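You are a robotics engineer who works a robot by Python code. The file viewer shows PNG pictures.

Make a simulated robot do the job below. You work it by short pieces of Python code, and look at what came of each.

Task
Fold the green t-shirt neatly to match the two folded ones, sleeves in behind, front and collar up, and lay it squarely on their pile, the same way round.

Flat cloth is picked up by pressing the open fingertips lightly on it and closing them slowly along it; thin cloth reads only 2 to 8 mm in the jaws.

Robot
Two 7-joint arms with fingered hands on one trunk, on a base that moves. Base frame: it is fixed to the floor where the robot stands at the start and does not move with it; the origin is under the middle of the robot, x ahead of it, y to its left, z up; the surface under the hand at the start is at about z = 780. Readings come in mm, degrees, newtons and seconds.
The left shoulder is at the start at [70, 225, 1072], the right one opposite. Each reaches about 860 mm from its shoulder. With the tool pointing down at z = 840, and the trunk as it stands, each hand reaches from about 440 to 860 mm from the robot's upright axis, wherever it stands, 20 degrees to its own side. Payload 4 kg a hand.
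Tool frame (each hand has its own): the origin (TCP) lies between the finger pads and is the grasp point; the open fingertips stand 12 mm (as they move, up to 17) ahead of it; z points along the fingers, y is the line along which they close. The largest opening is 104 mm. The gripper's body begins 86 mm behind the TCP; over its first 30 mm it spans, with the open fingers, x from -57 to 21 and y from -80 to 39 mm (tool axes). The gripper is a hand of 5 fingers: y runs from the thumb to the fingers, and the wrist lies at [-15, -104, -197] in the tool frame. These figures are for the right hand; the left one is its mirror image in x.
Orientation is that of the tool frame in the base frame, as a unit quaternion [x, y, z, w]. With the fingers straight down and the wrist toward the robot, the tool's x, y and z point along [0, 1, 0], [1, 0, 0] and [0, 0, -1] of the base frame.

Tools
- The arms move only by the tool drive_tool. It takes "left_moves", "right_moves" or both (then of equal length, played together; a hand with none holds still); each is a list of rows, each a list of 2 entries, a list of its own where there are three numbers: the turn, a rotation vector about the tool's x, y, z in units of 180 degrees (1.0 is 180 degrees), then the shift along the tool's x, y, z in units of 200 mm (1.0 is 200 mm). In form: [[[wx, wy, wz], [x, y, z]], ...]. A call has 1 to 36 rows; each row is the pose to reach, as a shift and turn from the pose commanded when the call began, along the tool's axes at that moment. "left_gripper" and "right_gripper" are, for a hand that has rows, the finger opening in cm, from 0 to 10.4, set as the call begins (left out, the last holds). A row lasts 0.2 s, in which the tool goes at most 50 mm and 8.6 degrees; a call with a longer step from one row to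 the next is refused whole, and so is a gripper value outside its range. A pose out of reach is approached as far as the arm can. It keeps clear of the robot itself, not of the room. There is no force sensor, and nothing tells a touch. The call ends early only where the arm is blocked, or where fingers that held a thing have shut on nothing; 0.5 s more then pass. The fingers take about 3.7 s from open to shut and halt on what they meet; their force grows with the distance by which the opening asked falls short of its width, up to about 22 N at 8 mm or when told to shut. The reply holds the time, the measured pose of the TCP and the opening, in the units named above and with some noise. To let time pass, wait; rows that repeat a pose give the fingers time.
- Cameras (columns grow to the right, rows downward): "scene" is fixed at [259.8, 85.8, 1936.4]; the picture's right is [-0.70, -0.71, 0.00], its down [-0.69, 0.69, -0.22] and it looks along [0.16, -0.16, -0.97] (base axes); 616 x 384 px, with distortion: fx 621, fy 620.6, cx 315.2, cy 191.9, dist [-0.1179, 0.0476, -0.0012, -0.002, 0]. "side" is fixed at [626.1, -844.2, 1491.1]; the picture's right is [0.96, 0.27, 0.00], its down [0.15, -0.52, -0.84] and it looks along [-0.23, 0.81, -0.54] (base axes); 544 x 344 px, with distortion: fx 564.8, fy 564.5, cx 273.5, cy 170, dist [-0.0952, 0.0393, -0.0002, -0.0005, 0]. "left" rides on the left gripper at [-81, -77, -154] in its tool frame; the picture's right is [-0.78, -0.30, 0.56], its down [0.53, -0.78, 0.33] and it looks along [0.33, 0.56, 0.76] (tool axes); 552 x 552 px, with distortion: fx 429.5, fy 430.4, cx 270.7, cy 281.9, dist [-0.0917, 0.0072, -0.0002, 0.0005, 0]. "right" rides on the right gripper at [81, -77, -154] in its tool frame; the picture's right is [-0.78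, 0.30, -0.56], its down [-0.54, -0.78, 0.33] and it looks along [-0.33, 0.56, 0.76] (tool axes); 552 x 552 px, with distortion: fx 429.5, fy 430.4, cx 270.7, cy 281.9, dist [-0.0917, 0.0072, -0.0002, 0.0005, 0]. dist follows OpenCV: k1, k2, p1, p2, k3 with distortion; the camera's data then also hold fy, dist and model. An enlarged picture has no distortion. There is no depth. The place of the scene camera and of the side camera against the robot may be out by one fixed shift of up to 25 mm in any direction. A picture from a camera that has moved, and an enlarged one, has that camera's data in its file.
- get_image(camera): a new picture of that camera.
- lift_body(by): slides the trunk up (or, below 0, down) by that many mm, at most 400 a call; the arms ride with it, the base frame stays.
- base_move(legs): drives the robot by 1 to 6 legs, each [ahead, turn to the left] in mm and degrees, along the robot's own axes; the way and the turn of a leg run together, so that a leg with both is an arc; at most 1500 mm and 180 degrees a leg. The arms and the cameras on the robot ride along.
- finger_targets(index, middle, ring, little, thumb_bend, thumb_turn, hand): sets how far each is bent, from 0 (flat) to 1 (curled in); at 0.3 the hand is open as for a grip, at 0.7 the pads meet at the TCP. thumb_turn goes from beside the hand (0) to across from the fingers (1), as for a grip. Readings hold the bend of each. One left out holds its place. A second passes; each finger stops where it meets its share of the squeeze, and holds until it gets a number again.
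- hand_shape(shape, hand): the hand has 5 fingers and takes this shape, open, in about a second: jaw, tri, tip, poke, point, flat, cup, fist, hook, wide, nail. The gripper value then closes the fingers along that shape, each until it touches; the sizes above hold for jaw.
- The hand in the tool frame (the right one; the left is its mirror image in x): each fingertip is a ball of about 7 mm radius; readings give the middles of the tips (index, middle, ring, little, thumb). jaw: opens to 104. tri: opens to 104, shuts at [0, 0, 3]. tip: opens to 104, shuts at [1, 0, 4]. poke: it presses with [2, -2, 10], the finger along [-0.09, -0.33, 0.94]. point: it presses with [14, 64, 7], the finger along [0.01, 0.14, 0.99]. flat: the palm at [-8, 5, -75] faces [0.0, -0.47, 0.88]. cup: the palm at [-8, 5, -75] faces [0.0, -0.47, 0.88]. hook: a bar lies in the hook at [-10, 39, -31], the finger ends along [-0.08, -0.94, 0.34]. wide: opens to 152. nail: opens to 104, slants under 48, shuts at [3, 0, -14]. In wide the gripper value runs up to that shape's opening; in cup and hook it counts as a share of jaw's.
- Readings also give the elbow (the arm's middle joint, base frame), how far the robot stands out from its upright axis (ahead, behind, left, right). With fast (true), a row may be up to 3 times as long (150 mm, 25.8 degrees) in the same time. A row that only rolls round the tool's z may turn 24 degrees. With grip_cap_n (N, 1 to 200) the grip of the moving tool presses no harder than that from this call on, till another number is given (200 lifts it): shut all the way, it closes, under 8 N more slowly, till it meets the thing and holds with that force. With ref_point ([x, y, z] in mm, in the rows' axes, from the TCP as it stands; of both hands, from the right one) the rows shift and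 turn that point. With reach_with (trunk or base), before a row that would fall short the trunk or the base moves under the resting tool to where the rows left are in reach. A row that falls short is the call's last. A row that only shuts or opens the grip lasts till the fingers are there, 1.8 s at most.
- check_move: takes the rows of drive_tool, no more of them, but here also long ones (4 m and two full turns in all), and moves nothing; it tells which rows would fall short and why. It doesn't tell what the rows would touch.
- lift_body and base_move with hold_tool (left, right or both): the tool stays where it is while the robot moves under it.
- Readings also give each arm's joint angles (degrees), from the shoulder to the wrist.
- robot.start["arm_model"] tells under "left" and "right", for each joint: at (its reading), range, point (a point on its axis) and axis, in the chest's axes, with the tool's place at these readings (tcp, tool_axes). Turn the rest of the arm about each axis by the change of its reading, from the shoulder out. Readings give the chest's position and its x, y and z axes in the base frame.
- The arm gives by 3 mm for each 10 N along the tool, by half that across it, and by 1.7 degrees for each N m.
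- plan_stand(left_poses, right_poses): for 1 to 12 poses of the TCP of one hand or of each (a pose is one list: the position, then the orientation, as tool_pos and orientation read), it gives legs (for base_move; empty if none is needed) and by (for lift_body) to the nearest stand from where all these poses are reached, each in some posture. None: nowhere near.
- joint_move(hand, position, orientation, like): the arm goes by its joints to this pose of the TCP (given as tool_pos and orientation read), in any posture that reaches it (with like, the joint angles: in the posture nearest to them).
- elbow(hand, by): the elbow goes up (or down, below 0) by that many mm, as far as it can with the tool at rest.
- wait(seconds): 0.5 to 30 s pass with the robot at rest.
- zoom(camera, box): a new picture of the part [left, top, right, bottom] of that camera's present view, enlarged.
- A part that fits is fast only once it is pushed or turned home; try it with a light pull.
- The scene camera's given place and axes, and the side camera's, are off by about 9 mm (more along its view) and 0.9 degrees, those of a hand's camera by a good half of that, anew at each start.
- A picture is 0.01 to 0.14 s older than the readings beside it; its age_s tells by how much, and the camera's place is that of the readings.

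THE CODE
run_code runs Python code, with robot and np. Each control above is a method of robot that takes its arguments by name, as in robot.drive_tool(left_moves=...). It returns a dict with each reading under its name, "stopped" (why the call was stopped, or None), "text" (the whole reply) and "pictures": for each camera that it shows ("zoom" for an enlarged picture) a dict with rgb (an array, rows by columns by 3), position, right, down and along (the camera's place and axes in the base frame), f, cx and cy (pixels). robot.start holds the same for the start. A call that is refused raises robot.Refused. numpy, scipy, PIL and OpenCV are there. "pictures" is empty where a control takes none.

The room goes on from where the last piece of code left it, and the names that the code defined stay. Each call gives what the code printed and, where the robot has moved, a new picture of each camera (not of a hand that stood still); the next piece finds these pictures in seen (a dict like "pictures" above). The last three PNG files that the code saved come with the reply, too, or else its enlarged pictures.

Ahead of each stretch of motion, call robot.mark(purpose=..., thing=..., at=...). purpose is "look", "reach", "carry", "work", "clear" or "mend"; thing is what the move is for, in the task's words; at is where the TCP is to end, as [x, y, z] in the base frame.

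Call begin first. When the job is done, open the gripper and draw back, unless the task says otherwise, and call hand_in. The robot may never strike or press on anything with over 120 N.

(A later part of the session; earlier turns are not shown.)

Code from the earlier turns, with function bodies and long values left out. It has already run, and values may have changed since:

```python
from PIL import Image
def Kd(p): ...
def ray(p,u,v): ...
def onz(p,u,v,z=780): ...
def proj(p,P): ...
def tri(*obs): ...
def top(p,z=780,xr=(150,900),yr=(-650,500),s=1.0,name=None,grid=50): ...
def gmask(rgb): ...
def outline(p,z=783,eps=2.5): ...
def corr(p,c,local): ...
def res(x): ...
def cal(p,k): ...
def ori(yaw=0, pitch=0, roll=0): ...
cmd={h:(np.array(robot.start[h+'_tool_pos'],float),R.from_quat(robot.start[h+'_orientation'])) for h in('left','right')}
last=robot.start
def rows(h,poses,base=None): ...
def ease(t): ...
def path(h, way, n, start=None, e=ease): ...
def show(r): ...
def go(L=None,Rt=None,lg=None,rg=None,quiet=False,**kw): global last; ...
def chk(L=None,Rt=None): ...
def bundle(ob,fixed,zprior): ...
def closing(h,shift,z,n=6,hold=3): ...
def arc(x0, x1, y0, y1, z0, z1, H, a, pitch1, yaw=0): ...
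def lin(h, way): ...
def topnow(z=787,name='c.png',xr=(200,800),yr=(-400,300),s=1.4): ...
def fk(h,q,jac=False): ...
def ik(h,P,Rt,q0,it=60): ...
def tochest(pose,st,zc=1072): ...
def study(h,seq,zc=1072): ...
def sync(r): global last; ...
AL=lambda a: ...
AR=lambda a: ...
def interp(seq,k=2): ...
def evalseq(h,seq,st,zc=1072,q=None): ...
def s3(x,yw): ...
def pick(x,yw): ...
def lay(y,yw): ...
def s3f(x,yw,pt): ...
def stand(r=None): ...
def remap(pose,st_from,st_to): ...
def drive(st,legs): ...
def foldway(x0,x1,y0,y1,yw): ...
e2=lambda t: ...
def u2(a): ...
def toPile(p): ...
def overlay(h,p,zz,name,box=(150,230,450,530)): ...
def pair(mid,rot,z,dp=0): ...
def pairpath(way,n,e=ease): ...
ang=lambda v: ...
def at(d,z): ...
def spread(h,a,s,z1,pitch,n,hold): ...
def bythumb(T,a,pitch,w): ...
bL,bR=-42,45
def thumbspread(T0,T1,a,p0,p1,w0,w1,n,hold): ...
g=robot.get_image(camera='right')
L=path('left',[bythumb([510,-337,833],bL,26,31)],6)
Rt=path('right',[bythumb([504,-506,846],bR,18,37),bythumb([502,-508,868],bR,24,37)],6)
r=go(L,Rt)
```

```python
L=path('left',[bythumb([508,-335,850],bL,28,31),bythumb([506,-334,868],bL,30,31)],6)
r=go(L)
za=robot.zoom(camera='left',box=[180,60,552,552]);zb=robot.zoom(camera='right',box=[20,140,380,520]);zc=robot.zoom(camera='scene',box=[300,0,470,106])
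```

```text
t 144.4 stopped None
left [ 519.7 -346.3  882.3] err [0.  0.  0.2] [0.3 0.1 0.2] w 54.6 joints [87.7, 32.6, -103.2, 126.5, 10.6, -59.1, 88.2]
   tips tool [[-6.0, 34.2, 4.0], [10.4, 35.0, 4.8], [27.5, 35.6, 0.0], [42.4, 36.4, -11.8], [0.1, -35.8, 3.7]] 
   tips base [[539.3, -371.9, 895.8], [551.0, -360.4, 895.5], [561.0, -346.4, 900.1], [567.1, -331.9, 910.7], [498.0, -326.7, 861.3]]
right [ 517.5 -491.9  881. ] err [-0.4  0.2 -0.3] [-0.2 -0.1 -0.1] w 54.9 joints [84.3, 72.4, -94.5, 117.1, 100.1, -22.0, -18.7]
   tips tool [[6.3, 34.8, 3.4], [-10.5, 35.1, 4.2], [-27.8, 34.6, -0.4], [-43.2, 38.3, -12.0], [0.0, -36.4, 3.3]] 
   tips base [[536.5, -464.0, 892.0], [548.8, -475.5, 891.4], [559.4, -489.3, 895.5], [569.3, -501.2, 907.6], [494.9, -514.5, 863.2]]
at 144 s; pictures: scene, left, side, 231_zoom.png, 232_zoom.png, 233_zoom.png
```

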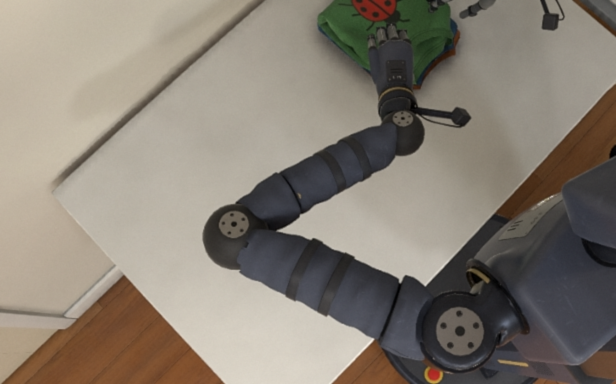

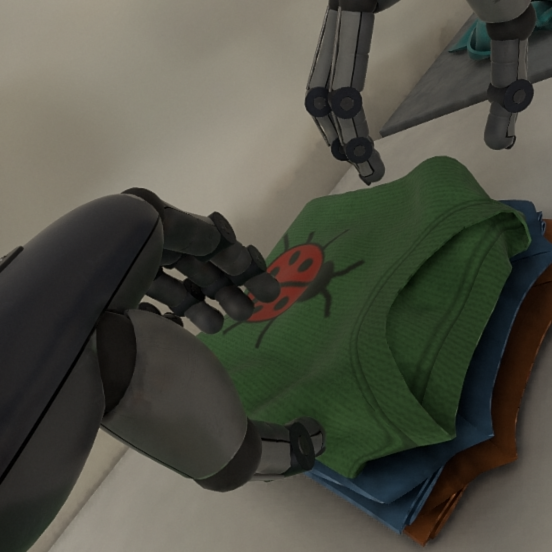

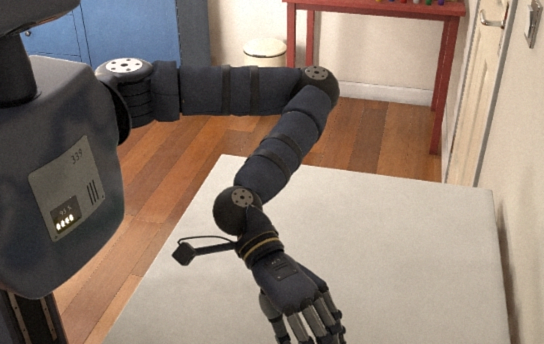

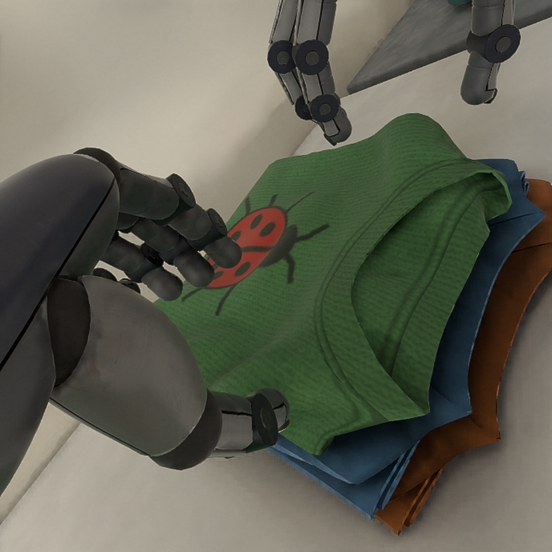

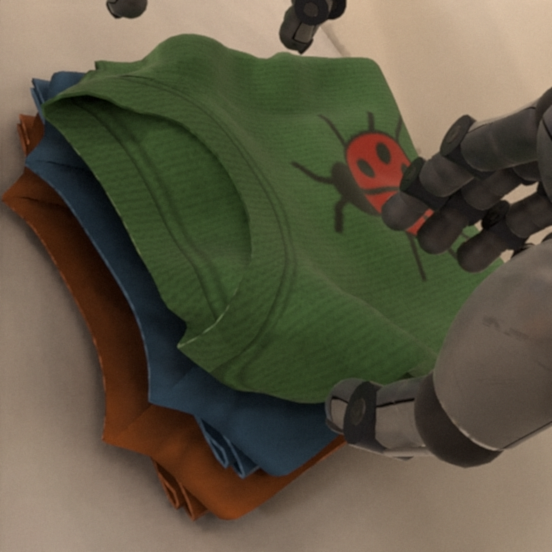

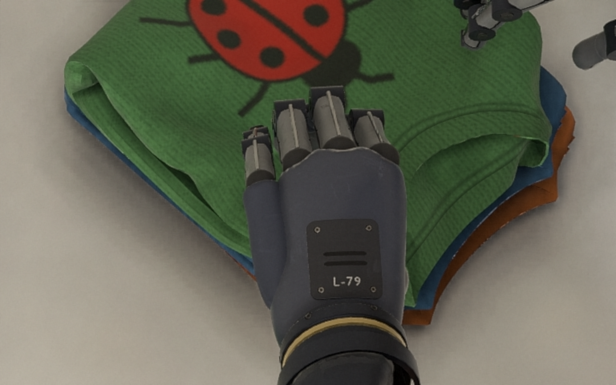

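```python
A=cal(za['pictures']['zoom'],'left');Bq=cal(zb['pictures']['zoom'],'right');Cz=cal(zc['pictures']['zoom'],'scene')
print(A['position'].round(),Bq['position'].round())
for n,a,b in(('corner L',(319,454),(96,62)),('collar tip L',(429,413),(44,107)),('collar tip R',(508,205),(178,346)),('ant R',(328,226),(338,232)),('ant L',(290,283),(294,164)),('fold R corner',(275,160),(500,265))):
    X,e=tri((A,*a),(Bq,*b));print(n,X.round(),e)
def ony(p,u,v,y):
    o,d=ray(p,u,v);return (o+d*(y-o[1])/d[1]).round()
print('hump R',[ony(A,412,113,y) for y in(-490,-505)],'hump L',[ony(Bq,185,35,y) for y in(-335,-345)])
print('side R',[ony(A,u,v,-508) for u,v in((360,143),(320,152),(275,160))],'side L',[ony(Bq,u,v,-330) for u,v in((260,57),(310,55),(372,58))])
for z in(822,835): print(z,'outline R',[onz(Bq,u,v,z)[:2].round().tolist() for u,v in((222,384),(260,395),(300,403))],[onz(Cz,u,v,z)[:2].round().tolist() for u,v in((540,25),(542,50),(538,80),(550,120))])
top(Cz,z=835,xr=(430,750),yr=(-560,-280),s=2.5,name='a.png',grid=20);
```

```text
[ 359. -310.  977.] [ 359. -532.  989.]
corner L [ 499. -327.  827.] [1.6, 1.6]
collar tip L [ 466. -361.  828.] [2.6, 2.6]
collar tip R [ 475. -467.  829.] [0.9, 0.9]
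ant R [ 563. -440.  845.] [0.6, 0.6]
ant L [ 565. -398.  843.] [0.9, 0.9]
fold R corner [ 633. -485.  871.] [0.5, 0.5]
hump R [array([ 513., -490.,  876.]), array([ 526., -505.,  868.])] hump L [array([ 526., -335.,  858.]), array([ 518., -345.,  864.])]
side R [array([ 575., -508.,  855.]), array([ 615., -508.,  855.]), array([ 669., -508.,  857.])] side L [array([ 579., -330.,  852.]), array([ 610., -330.,  861.]), array([ 659., -330.,  871.])]
822 outline R [[491.0, -482.0], [504.0, -490.0], [519.0, -498.0]] [[534.0, -533.0], [523.0, -522.0], [512.0, -507.0], [491.0, -494.0]]
835 outline R [[481.0, -486.0], [492.0, -493.0], [506.0, -501.0]] [[531.0, -525.0], [520.0, -515.0], [509.0, -500.0], [488.0, -487.0]]
at 144 s; pictures: a.png
```

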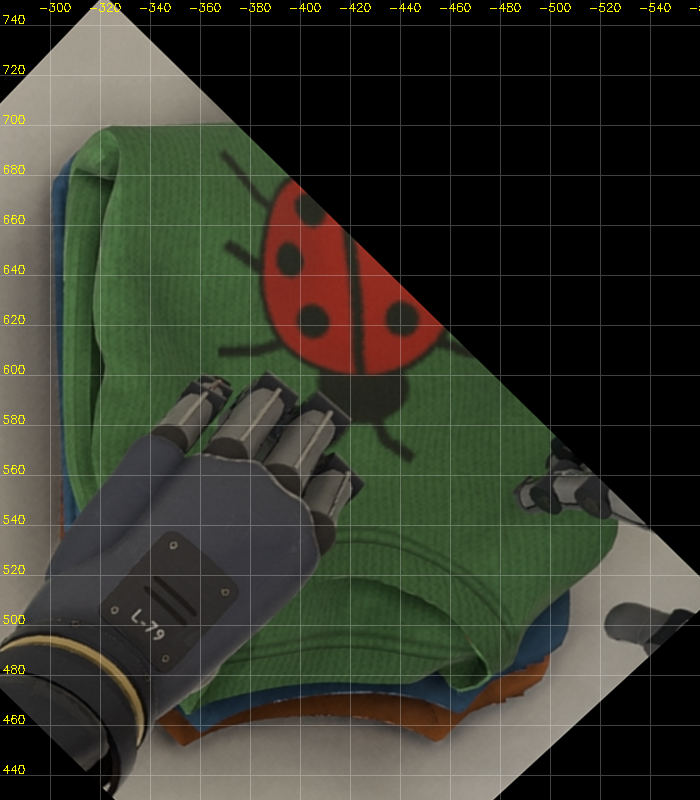

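```python
robot.mark(purpose='mend',thing='curled-under right shoulder corner of the green t-shirt',at=[522,-489,846])
Rt=path('right',[([519,-491,868],ori(45,12)),([521,-489,846],ori(45,6))],6)
chk(Rt=Rt)
r=go(Rt=Rt)
za=robot.zoom(camera='left',box=[352,100,552,300]);zb=robot.zoom(camera='right',box=[130,240,380,490])
```

```text
every row is in reach
right fingertips at the last pose, as now bent (base frame): [[541.0, -460.0, 846.0], [553.0, -472.0, 846.0], [565.0, -484.0, 850.0], [577.0, -493.0, 862.0], [496.0, -514.0, 839.0]]
t 146.0 stopped None
left [ 519.4 -346.5  882.3] err [-0.3 -0.2  0.2] [0.4 0.1 0.2] w 54.6 joints [87.6, 32.5, -103.3, 126.5, 10.6, -59.1, 88.3]
   tips tool [[-6.0, 34.2, 4.0], [10.4, 35.0, 4.8], [27.5, 35.6, 0.0], [42.4, 36.4, -11.8], [0.1, -35.8, 3.7]] 
   tips base [[539.0, -372.1, 895.7], [550.7, -360.6, 895.5], [560.7, -346.7, 900.0], [566.8, -332.2, 910.7], [497.7, -326.9, 861.4]]
right [ 520.7 -488.8  846.2] err [-0.3  0.2  0.2] [-0.   0.  -0.1] w 54.9 joints [90.8, 62.4, -99.4, 112.2, 89.5, -38.9, -3.6]
   tips tool [[6.3, 34.8, 3.4], [-10.5, 35.1, 4.2], [-27.8, 34.6, -0.4], [-43.2, 38.3, -12.0], [0.0, -36.4, 3.3]] 
   tips base [[541.0, -459.7, 846.4], [553.2, -471.3, 845.7], [564.7, -484.2, 850.2], [577.3, -493.4, 862.1], [495.3, -514.1, 839.1]]
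at 146 s; pictures: scene, right, side, 237_zoom.png, 238_zoom.png
```

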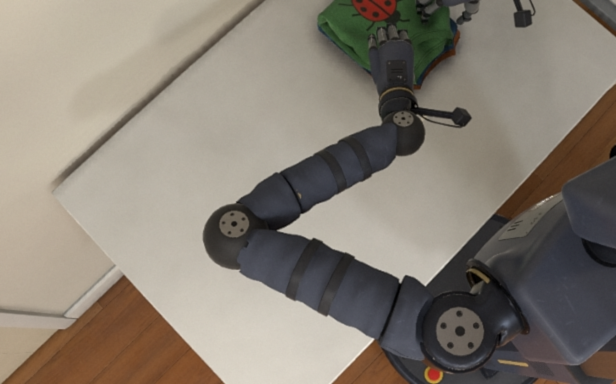

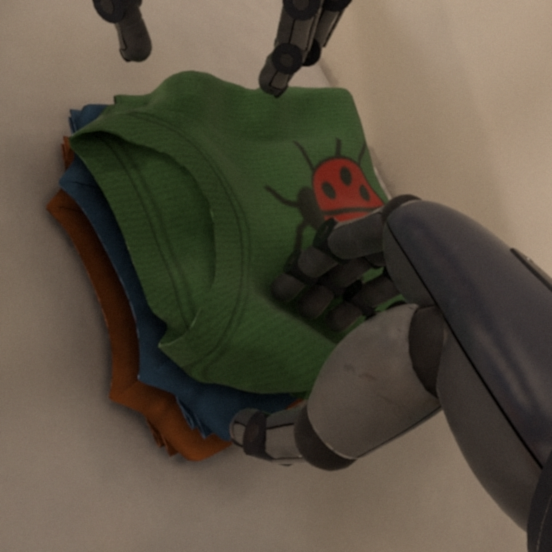

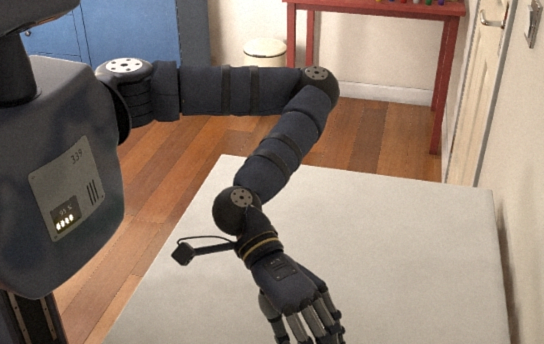

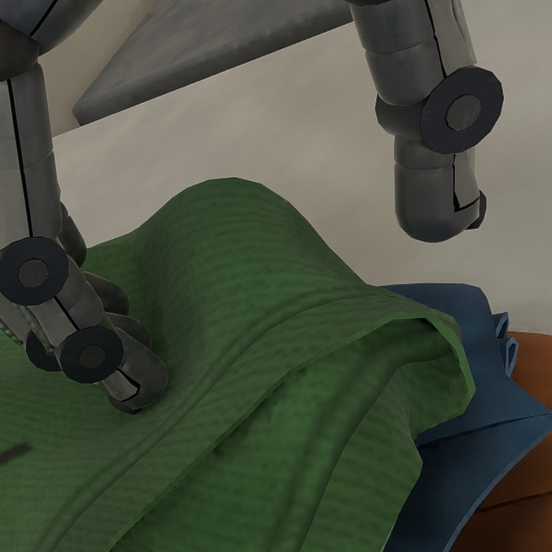

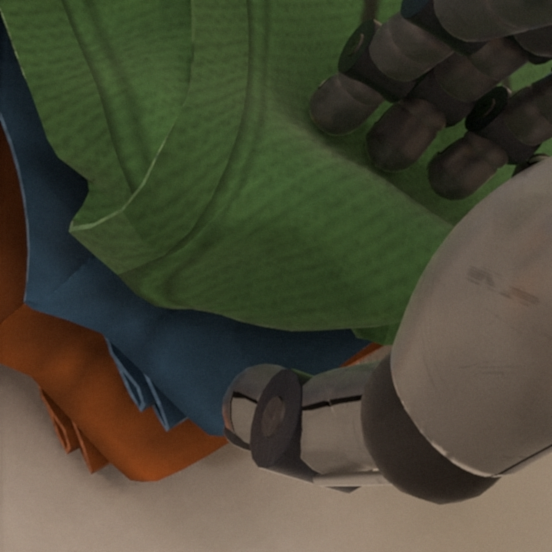

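```python
Rt=lin('right',[([528,-483,847],ori(45,3),8),([528,-483,847],ori(45,3),3)])
r=go(Rt=Rt,rg=0)
r=go(Rt=path('right',[([530,-482,872],ori(45,-5))],4))
za=robot.zoom(camera='left',box=[352,80,552,280]);zb=robot.zoom(camera='right',box=[130,240,380,490]);zc=robot.zoom(camera='scene',box=[380,0,483,64])
```

```text
t 148.7 stopped None
left [ 519.5 -346.2  882.3] err [-0.2  0.1  0.2] [0.3 0.1 0.2] w 54.6 joints [87.6, 32.6, -103.3, 126.5, 10.6, -59.1, 88.3]
   tips tool [[-6.0, 34.2, 4.0], [10.4, 35.0, 4.8], [27.5, 35.6, 0.0], [42.4, 36.4, -11.8], [0.1, -35.8, 3.7]] 
   tips base [[539.1, -371.8, 895.8], [550.8, -360.3, 895.5], [560.8, -346.3, 900.1], [566.9, -331.8, 910.7], [497.8, -326.6, 861.3]]
right [ 527.9 -481.9  847.7] err [-0.1  1.1  0.7] [ 0.1 -0.2  0.1] w 0.0 joints [91.8, 59.1, -99.3, 110.1, 89.5, -42.2, -1.9]
   tips tool [[6.3, 7.7, 5.3], [-10.9, 4.5, 5.3], [-27.6, 0.6, 1.0], [-43.3, 2.4, -11.4], [0.9, -16.0, 5.7]] 
   tips base [[529.1, -471.8, 842.8], [539.0, -486.2, 842.7], [547.9, -500.9, 846.7], [559.8, -511.2, 859.2], [516.2, -492.3, 841.1]]
t 150.0 stopped None
left [ 519.5 -346.5  882.3] err [-0.2 -0.2  0.2] [0.4 0.1 0.1] w 54.6 joints [87.7, 32.6, -103.3, 126.5, 10.6, -59.1, 88.2]
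   tips tool [[-6.0, 34.2, 4.0], [10.4, 35.0, 4.8], [27.5, 35.6, 0.0], [42.4, 36.4, -11.8], [0.1, -35.8, 3.7]] 
   tips base [[539.1, -372.2, 895.7], [550.8, -360.7, 895.5], [560.8, -346.7, 900.0], [566.9, -332.2, 910.7], [497.8, -326.8, 861.4]]
right [ 529.7 -481.8  871.9] err [-0.3  0.2 -0.1] [ 0.3 -0.1  0.2] w 0.0 joints [96.5, 54.2, -98.4, 106.7, 93.1, -53.7, -0.5]
   tips tool [[5.8, 4.2, 5.0], [-14.1, 5.4, 5.0], [-28.0, 1.7, 0.8], [-43.3, 2.4, -11.4], [0.2, -15.8, 5.3]] 
   tips base [[528.2, -475.0, 866.6], [543.2, -488.2, 866.4], [550.7, -500.4, 870.9], [562.8, -510.0, 883.0], [518.1, -493.1, 867.9]]
at 150 s; pictures: scene, right, side, 242_zoom.png, 243_zoom.png, 244_zoom.png
```

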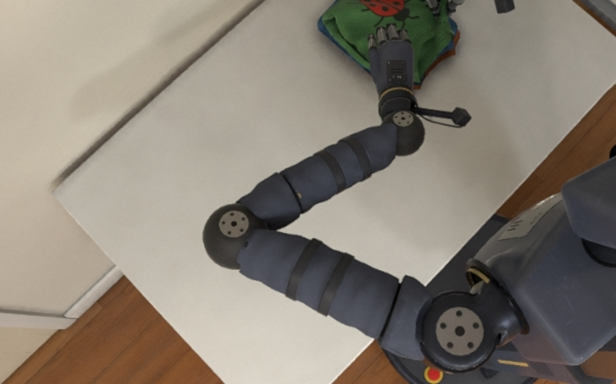

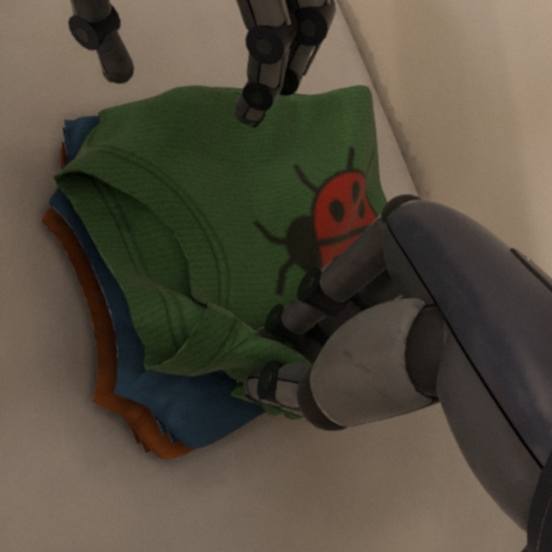

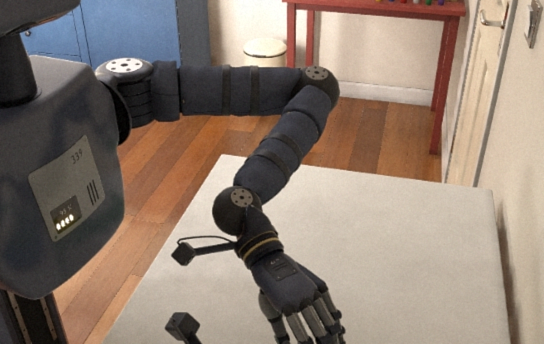

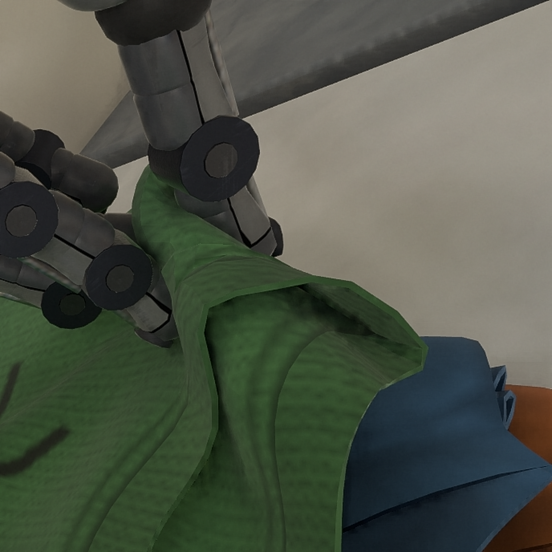

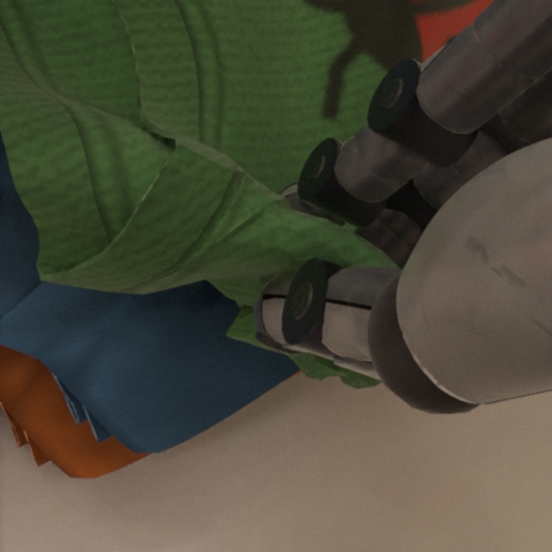

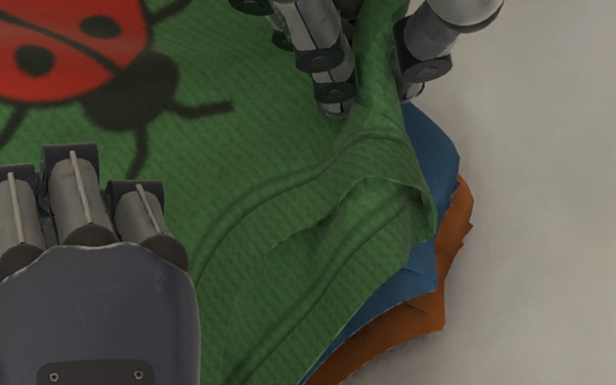

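```python
A=cal(za['pictures']['zoom'],'left');Bq=cal(zb['pictures']['zoom'],'right')
for z in (822,830,840,850,860): print(z,onz(Bq,228,335,z).round(),onz(Bq,305,378,z).round(),onz(Bq,378,386,z).round())
zc=robot.zoom(camera='scene',box=[300,0,470,106]);top(cal(zc['pictures']['zoom'],'scene'),z=835,xr=(430,750),yr=(-560,-280),s=2.5,name='a.png',grid=20);
zl=robot.zoom(camera='left',box=[180,60,552,552]);Image.fromarray(zl['pictures']['zoom']['rgb']).save('b.png')
```

```text
822 [ 527. -497.  822.] [ 545. -515.  822.] [ 566. -525.  822.]
830 [ 523. -496.  830.] [ 540. -513.  830.] [ 560. -523.  830.]
840 [ 518. -495.  840.] [ 534. -511.  840.] [ 553. -521.  840.]
850 [ 513. -494.  850.] [ 528. -509.  850.] [ 547. -518.  850.]
860 [ 508. -493.  860.] [ 523. -507.  860.] [ 540. -516.  860.]
at 150 s; pictures: a.png, b.png
```

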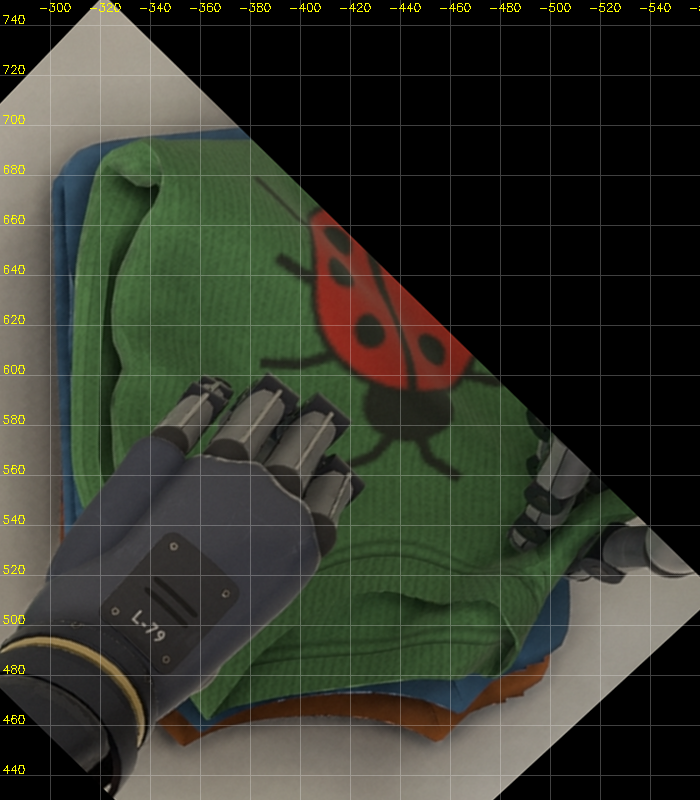

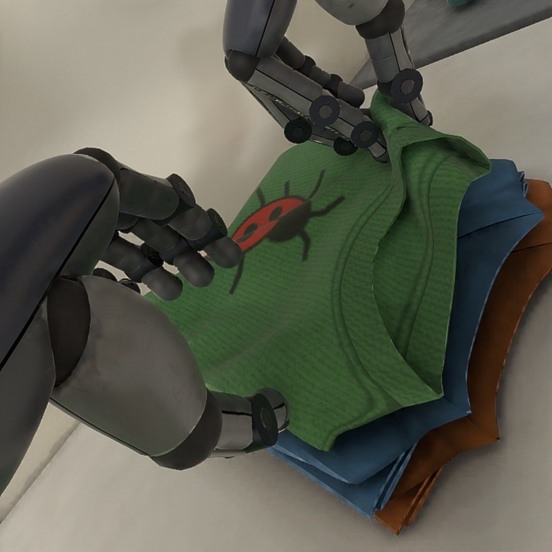

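```python
Rt=path('right',[([531,-481,862],ori(45,-5)),([539,-471,854],ori(45,-3)),([545,-463,849],ori(45,0))],7)
r=go(Rt=Rt)
za=robot.zoom(camera='left',box=[302,80,552,330]);zb=robot.zoom(camera='right',box=[130,240,380,490]);zc=robot.zoom(camera='scene',box=[300,0,470,106])
```

```text
t 151.8 stopped None
left [ 519.2 -346.3  882.2] err [-0.5  0.   0.1] [0.4 0.1 0.1] w 54.6 joints [87.8, 32.5, -103.5, 126.5, 10.5, -59.0, 88.5]
   tips tool [[-6.0, 34.2, 4.0], [10.4, 35.0, 4.8], [27.5, 35.6, 0.0], [42.4, 36.4, -11.8], [0.1, -35.8, 3.7]] 
   tips base [[538.8, -372.0, 895.6], [550.5, -360.5, 895.4], [560.5, -346.5, 899.9], [566.6, -332.0, 910.6], [497.5, -326.6, 861.3]]
right [ 544.2 -463.4  850.2] err [-0.8 -0.4  1.2] [ 0.   0.1 -0. ] w 0.0 joints [93.6, 52.8, -100.1, 106.1, 89.4, -45.5, 1.3]
   tips tool [[5.5, 4.4, 5.2], [-14.1, 3.9, 5.6], [-27.0, 1.3, 0.6], [-43.3, 2.4, -11.4], [0.2, -15.8, 5.3]] 
   tips base [[543.4, -456.4, 845.0], [556.9, -470.6, 844.6], [564.2, -481.6, 849.5], [576.5, -492.3, 861.5], [532.9, -474.4, 844.9]]
at 152 s; pictures: scene, right, side, 249_zoom.png, 250_zoom.png, 251_zoom.png
```

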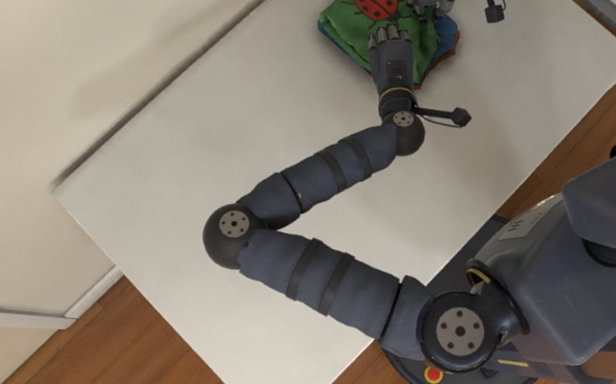

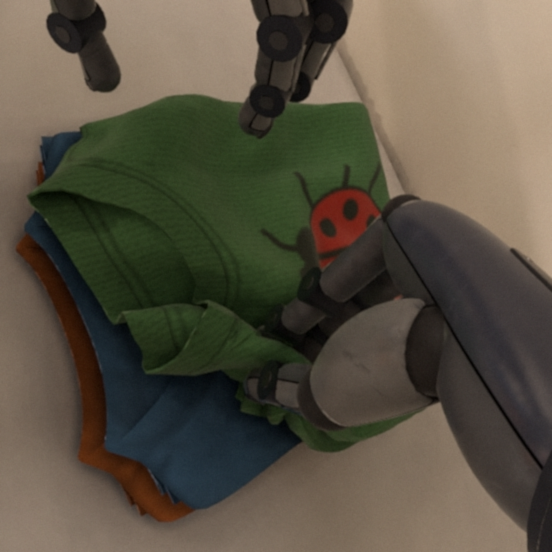

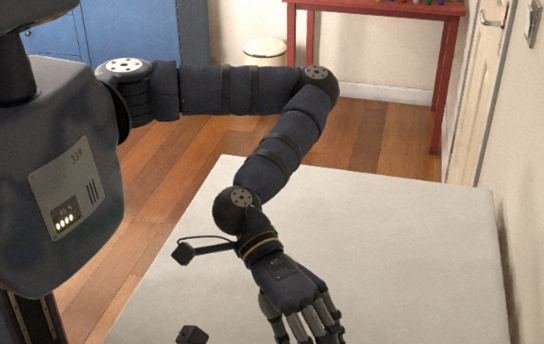

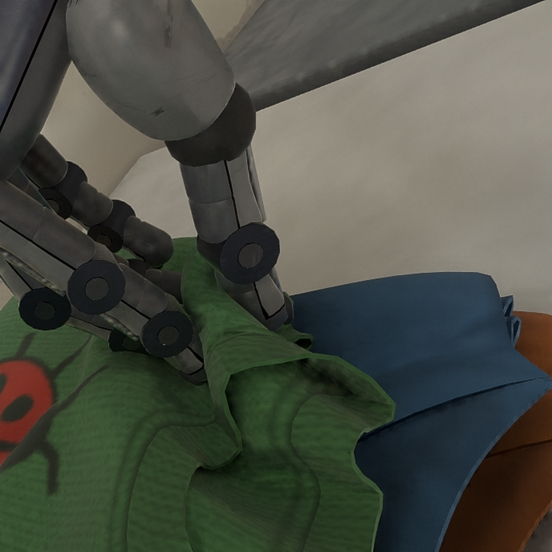

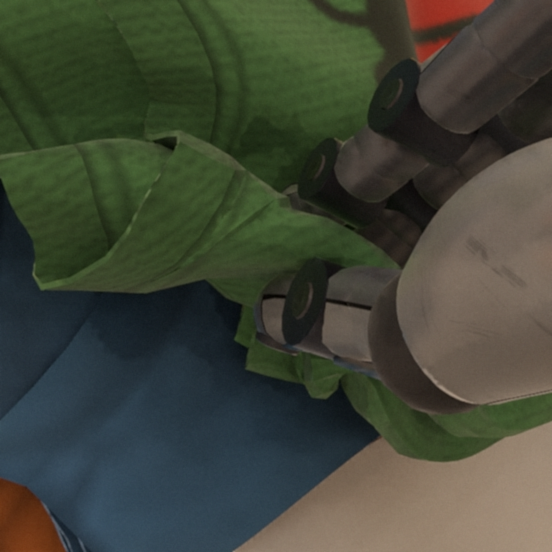

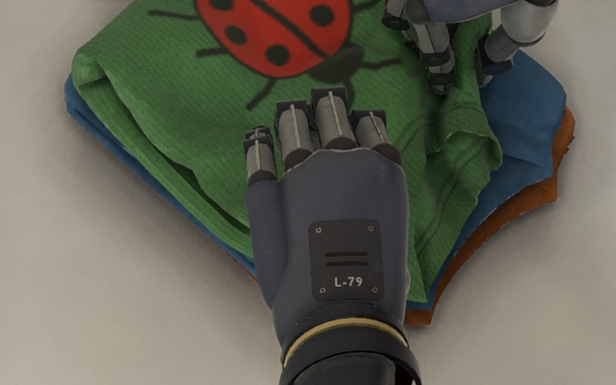

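```python
Rt=lin('right',[([540,-468,852],ori(45,0),2),([524,-484,853],ori(45,3),10),([524,-484,853],ori(45,3),2)])
r=go(Rt=Rt,rg=55)
za=robot.zoom(camera='left',box=[302,80,552,330]);zb=robot.zoom(camera='right',box=[130,240,380,490]);zc=robot.zoom(camera='scene',box=[300,0,470,106])
```

```text
t 154.6 stopped None
left [ 519.6 -346.3  882.2] err [-0.1  0.   0.1] [0.2 0.2 0.1] w 54.6 joints [87.9, 32.5, -103.5, 126.5, 10.5, -59.0, 88.5]
   tips tool [[-6.0, 34.2, 4.0], [10.4, 35.0, 4.8], [27.5, 35.6, 0.0], [42.4, 36.4, -11.8], [0.1, -35.8, 3.7]] 
   tips base [[539.2, -371.9, 895.7], [550.9, -360.5, 895.4], [561.0, -346.5, 899.9], [567.1, -332.0, 910.5], [497.9, -326.7, 861.2]]
right [ 523.6 -483.4  852.9] err [-0.4  0.6 -0.1] [-0.1  0.2 -0.1] w 55.5 joints [92.6, 59.7, -99.2, 111.1, 89.6, -43.3, -1.3]
   tips tool [[6.4, 34.8, 4.0], [-11.2, 34.9, 3.5], [-27.5, 34.6, -0.6], [-42.3, 37.0, -11.3], [0.0, -35.4, 2.9]] 
   tips base [[543.8, -454.2, 850.6], [556.3, -466.6, 851.1], [567.5, -478.5, 855.2], [579.3, -487.7, 866.0], [498.7, -508.3, 848.3]]
at 155 s; pictures: scene, right, side, 254_zoom.png, 255_zoom.png, 256_zoom.png
```

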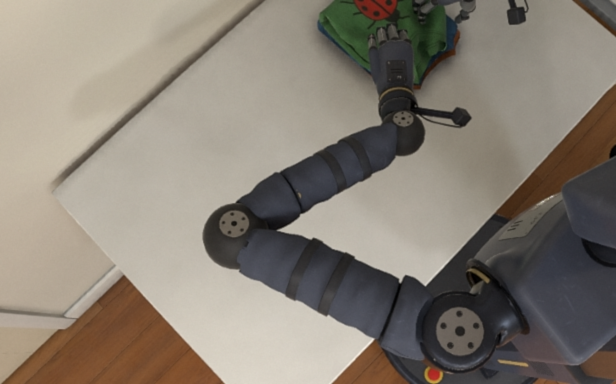

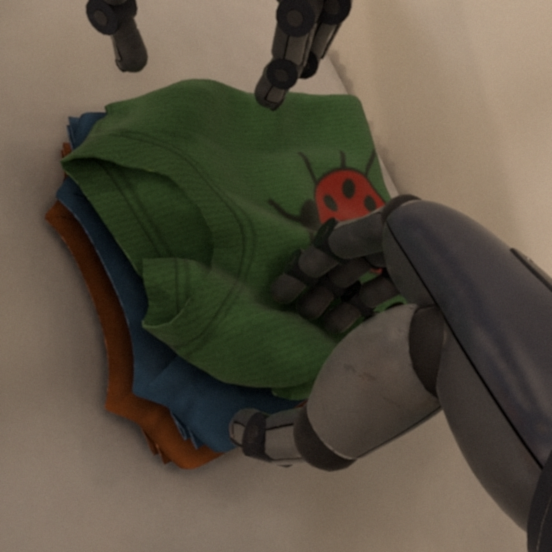

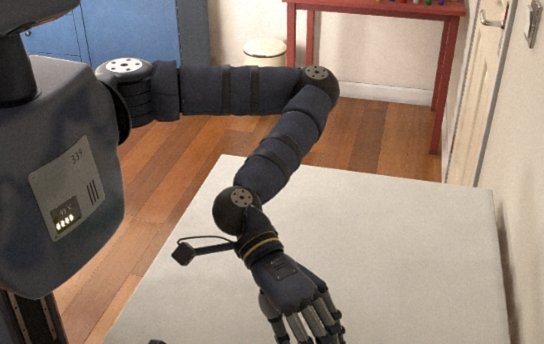

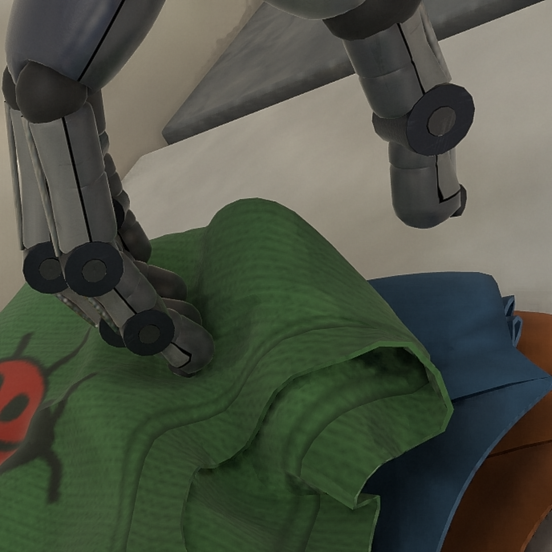

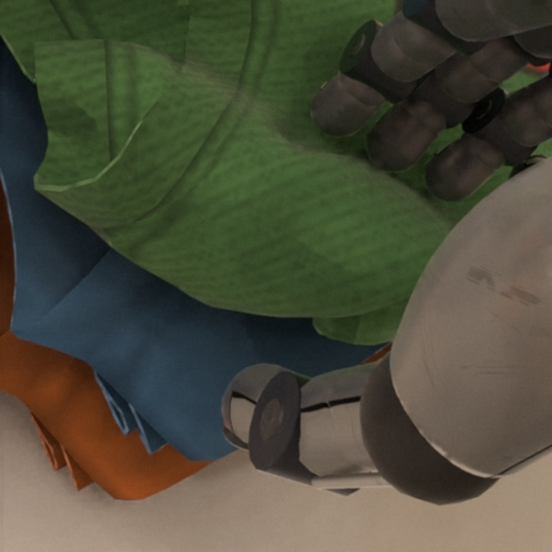

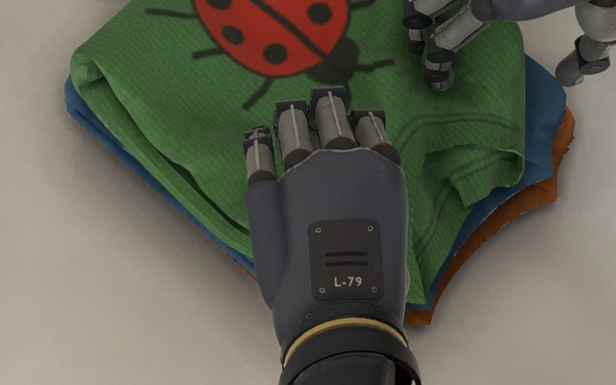

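```python
Rt=lin('right',[([524,-484,846],ori(45,5),2),([529,-480,847],ori(45,3),7),([529,-480,847],ori(45,3),3)])
R2=path('right',[([531,-479,864],ori(45,-6)),([529,-482,868],ori(45,-42))],9,start=Rt[-1])
chk(Rt=Rt+R2)
r=go(Rt=Rt,rg=0)
r=go(Rt=R2)
za=robot.zoom(camera='left',box=[302,80,552,330]);zb=robot.zoom(camera='right',box=[130,240,380,490]);zc=robot.zoom(camera='scene',box=[300,0,470,106])
```

```text
every row is in reach
right fingertips at the last pose, as now bent (base frame): [[541.0, -461.0, 842.0], [553.0, -473.0, 842.0], [566.0, -483.0, 845.0], [583.0, -486.0, 852.0], [508.0, -502.0, 890.0]]
t 157.5 stopped None
left [ 519.5 -346.3  882.3] err [-0.2  0.   0.2] [0.4 0.1 0.1] w 54.6 joints [87.9, 32.5, -103.5, 126.5, 10.5, -59.0, 88.5]
   tips tool [[-6.0, 34.2, 4.0], [10.4, 35.0, 4.8], [27.5, 35.6, 0.0], [42.4, 36.4, -11.8], [0.1, -35.8, 3.7]] 
   tips base [[539.1, -372.0, 895.7], [550.8, -360.5, 895.5], [560.8, -346.5, 900.0], [566.9, -332.0, 910.7], [497.8, -326.6, 861.4]]
right [ 528.8 -479.9  847.5] err [-0.2  0.1  0.5] [ 0.1  0.1 -0.1] w 0.0 joints [91.7, 58.7, -99.1, 110.0, 89.1, -42.5, -1.3]
   tips tool [[5.5, 5.3, 4.7], [-10.2, 5.1, 3.4], [-28.1, 2.2, 0.9], [-41.8, 1.0, -11.9], [1.3, -15.1, 3.4]] 
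   tips base [[528.8, -472.1, 843.1], [539.7, -483.4, 844.3], [550.2, -498.2, 846.6], [558.6, -509.3, 859.3], [517.3, -489.5, 843.3]]
t 159.8 stopped None
left [ 519.5 -346.2  881.8] err [-0.2  0.1 -0.3] [0.2 0.2 0.1] w 54.6 joints [88.0, 32.5, -103.4, 126.6, 10.8, -59.0, 88.4]
   tips tool [[-6.0, 34.2, 4.0], [10.4, 35.0, 4.8], [27.5, 35.6, 0.0], [42.4, 36.4, -11.8], [0.1, -35.8, 3.7]] 
   tips base [[539.1, -371.8, 895.3], [550.8, -360.4, 895.0], [560.9, -346.4, 899.5], [567.0, -331.9, 910.1], [497.8, -326.6, 860.8]]
right [ 528.3 -481.4  867.3] err [-0.7  0.6 -0.7] [-0.   0.3 -0.2] w 0.0 joints [102.1, 28.3, -107.4, 82.6, 102.3, -85.2, -0.5]
   tips tool [[6.5, 3.4, 4.3], [-9.7, 3.5, 3.9], [-28.1, 1.0, 0.5], [-41.8, 1.0, -11.9], [1.2, -17.4, 4.9]] 
   tips base [[523.4, -477.0, 861.9], [535.1, -488.3, 862.0], [548.4, -501.1, 866.2], [564.0, -504.9, 875.3], [516.0, -492.0, 875.4]]
at 160 s; pictures: scene, right, side, 261_zoom.png, 262_zoom.png, 263_zoom.png
```

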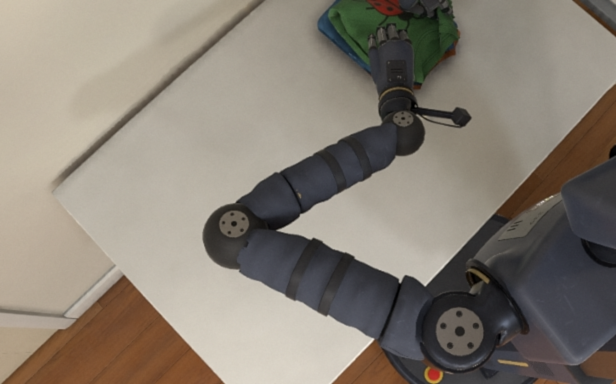

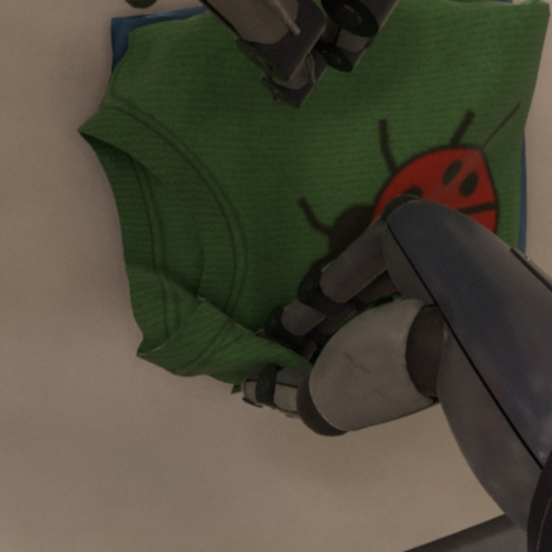

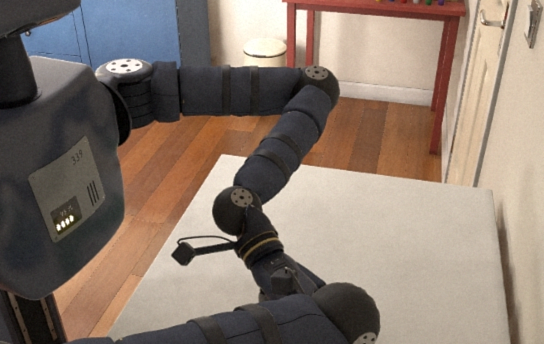

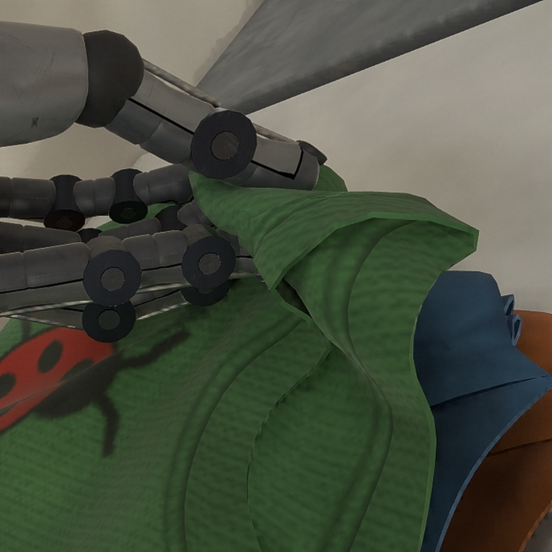

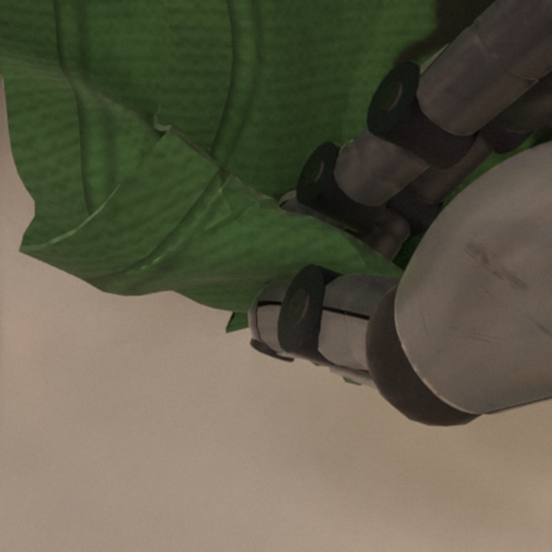

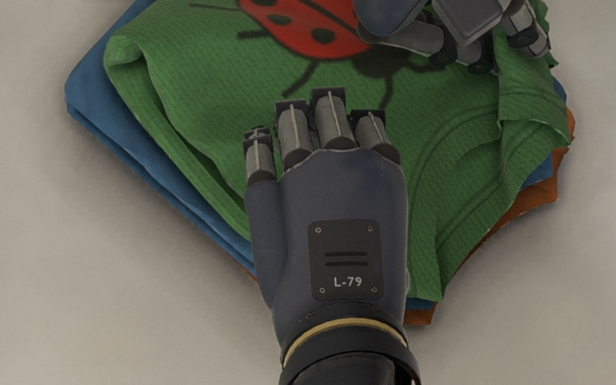

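```python
print({h:(cmd[h][0].round(1),) for h in cmd}, last['clock'])
P9={k:robot.get_image(camera=k)['pictures'][k] for k in ('left','right','scene')}
Lc,Rc,Sc=[cal(P9[k],k) for k in('left','right','scene')]
zc=robot.zoom(camera='scene',box=[300,0,470,106]);Cz=cal(zc['pictures']['zoom'],'scene')
top(Cz,z=835,xr=(430,750),yr=(-560,-280),s=2.5,name='a.png',grid=20)
top(Rc,z=835,xr=(430,750),yr=(-560,-280),s=2.5,name='b.png',grid=20)
zl=robot.zoom(camera='left',box=[180,60,552,552]);Image.fromarray(zl['pictures']['zoom']['rgb']).save('c.png')
print(Rc['position'].round())
for z in (830,840,850,860): print(z,'tip',onz(Rc,232,393,z).round())
```

```text
{'left': (array([ 519.7, -346.3,  882.1]),), 'right': (array([ 529., -482.,  868.]),)} 159.8
[ 500. -393. 1041.]
830 tip [ 507. -519.  830.]
840 tip [ 506. -513.  840.]
850 tip [ 506. -507.  850.]
860 tip [ 506. -501.  860.]
at 160 s; pictures: a.png, b.png, c.png
```

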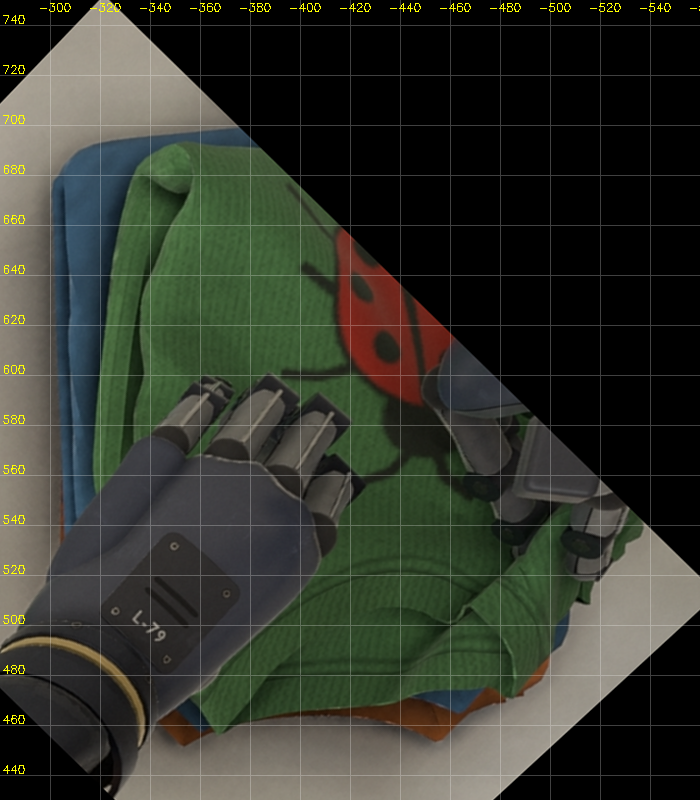

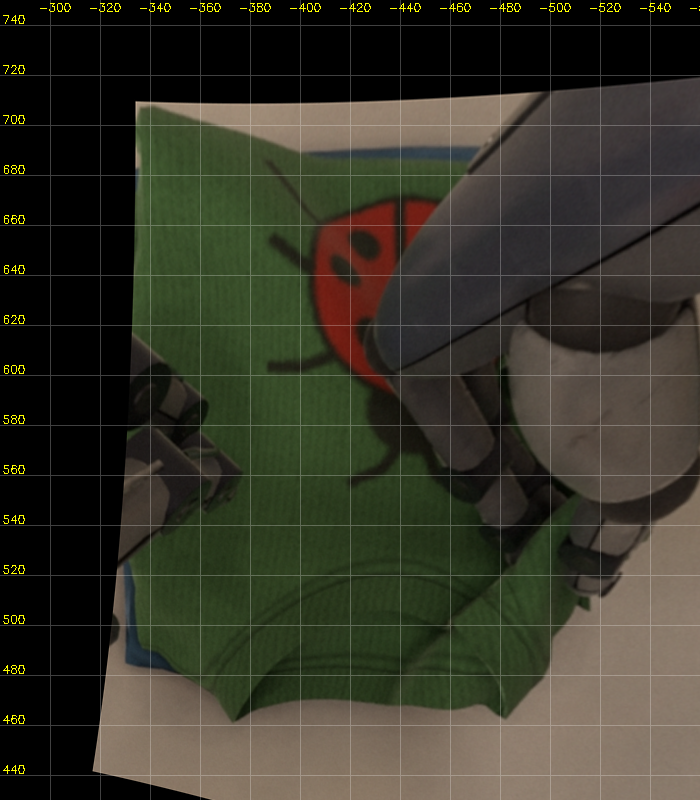

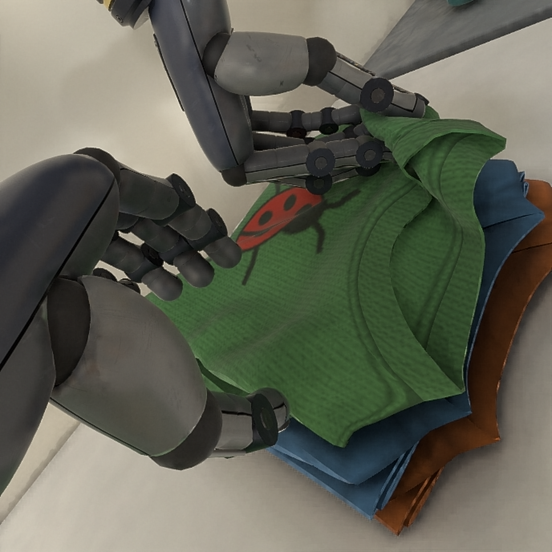

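```python
print(tri((Rc,232,393),(Cz,556,62)))
robot.mark(purpose='mend',thing='right shoulder corner of the green t-shirt',at=[539,-471,848])
Rt=path('right',[([528,-483,859],ori(45,-39)),([530,-481,852],ori(45,-27)),([537,-473,849],ori(45,-8)),([539,-471,848],ori(45,4))],12)
chk(Rt=Rt)
r=go(Rt=Rt)
za=robot.zoom(camera='left',box=[302,80,552,330]);zb=robot.zoom(camera='right',box=[130,240,380,490]);zc=robot.zoom(camera='scene',box=[300,0,470,106])
```

```text
(array([ 505.93508029, -506.04465875,  851.12123738]), [0.0, 0.0])
every row is in reach
right fingertips at the last pose, as now bent (base frame): [[537.0, -464.0, 845.0], [548.0, -476.0, 845.0], [559.0, -490.0, 847.0], [568.0, -500.0, 860.0], [526.0, -482.0, 842.0]]
t 163.0 stopped None
left [ 519.1 -346.5  882.2] err [-0.6 -0.2  0.1] [0.4 0.1 0.1] w 54.6 joints [87.8, 32.5, -103.5, 126.5, 10.5, -59.0, 88.5]
   tips tool [[-6.0, 34.2, 4.0], [10.4, 35.0, 4.8], [27.5, 35.6, 0.0], [42.4, 36.4, -11.8], [0.1, -35.8, 3.7]] 
   tips base [[538.7, -372.2, 895.6], [550.4, -360.7, 895.4], [560.4, -346.7, 899.9], [566.5, -332.2, 910.6], [497.4, -326.8, 861.3]]
right [ 538.4 -471.1  850. ] err [-0.6 -0.1  2. ] [-0.1 -0.2 -0.1] w 0.0 joints [91.7, 56.9, -99.1, 108.8, 88.5, -41.4, -0.5]
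   tips tool [[5.6, 3.4, 3.9], [-9.7, 4.1, 5.0], [-27.7, 1.9, 1.5], [-41.8, 1.0, -11.9], [1.5, -15.7, 3.1]] 
   tips base [[537.1, -464.6, 846.3], [548.4, -474.8, 845.3], [559.4, -489.3, 848.7], [568.0, -500.6, 862.1], [526.4, -481.0, 845.8]]
at 163 s; pictures: scene, right, side, 272_zoom.png, 273_zoom.png, 274_zoom.png
```

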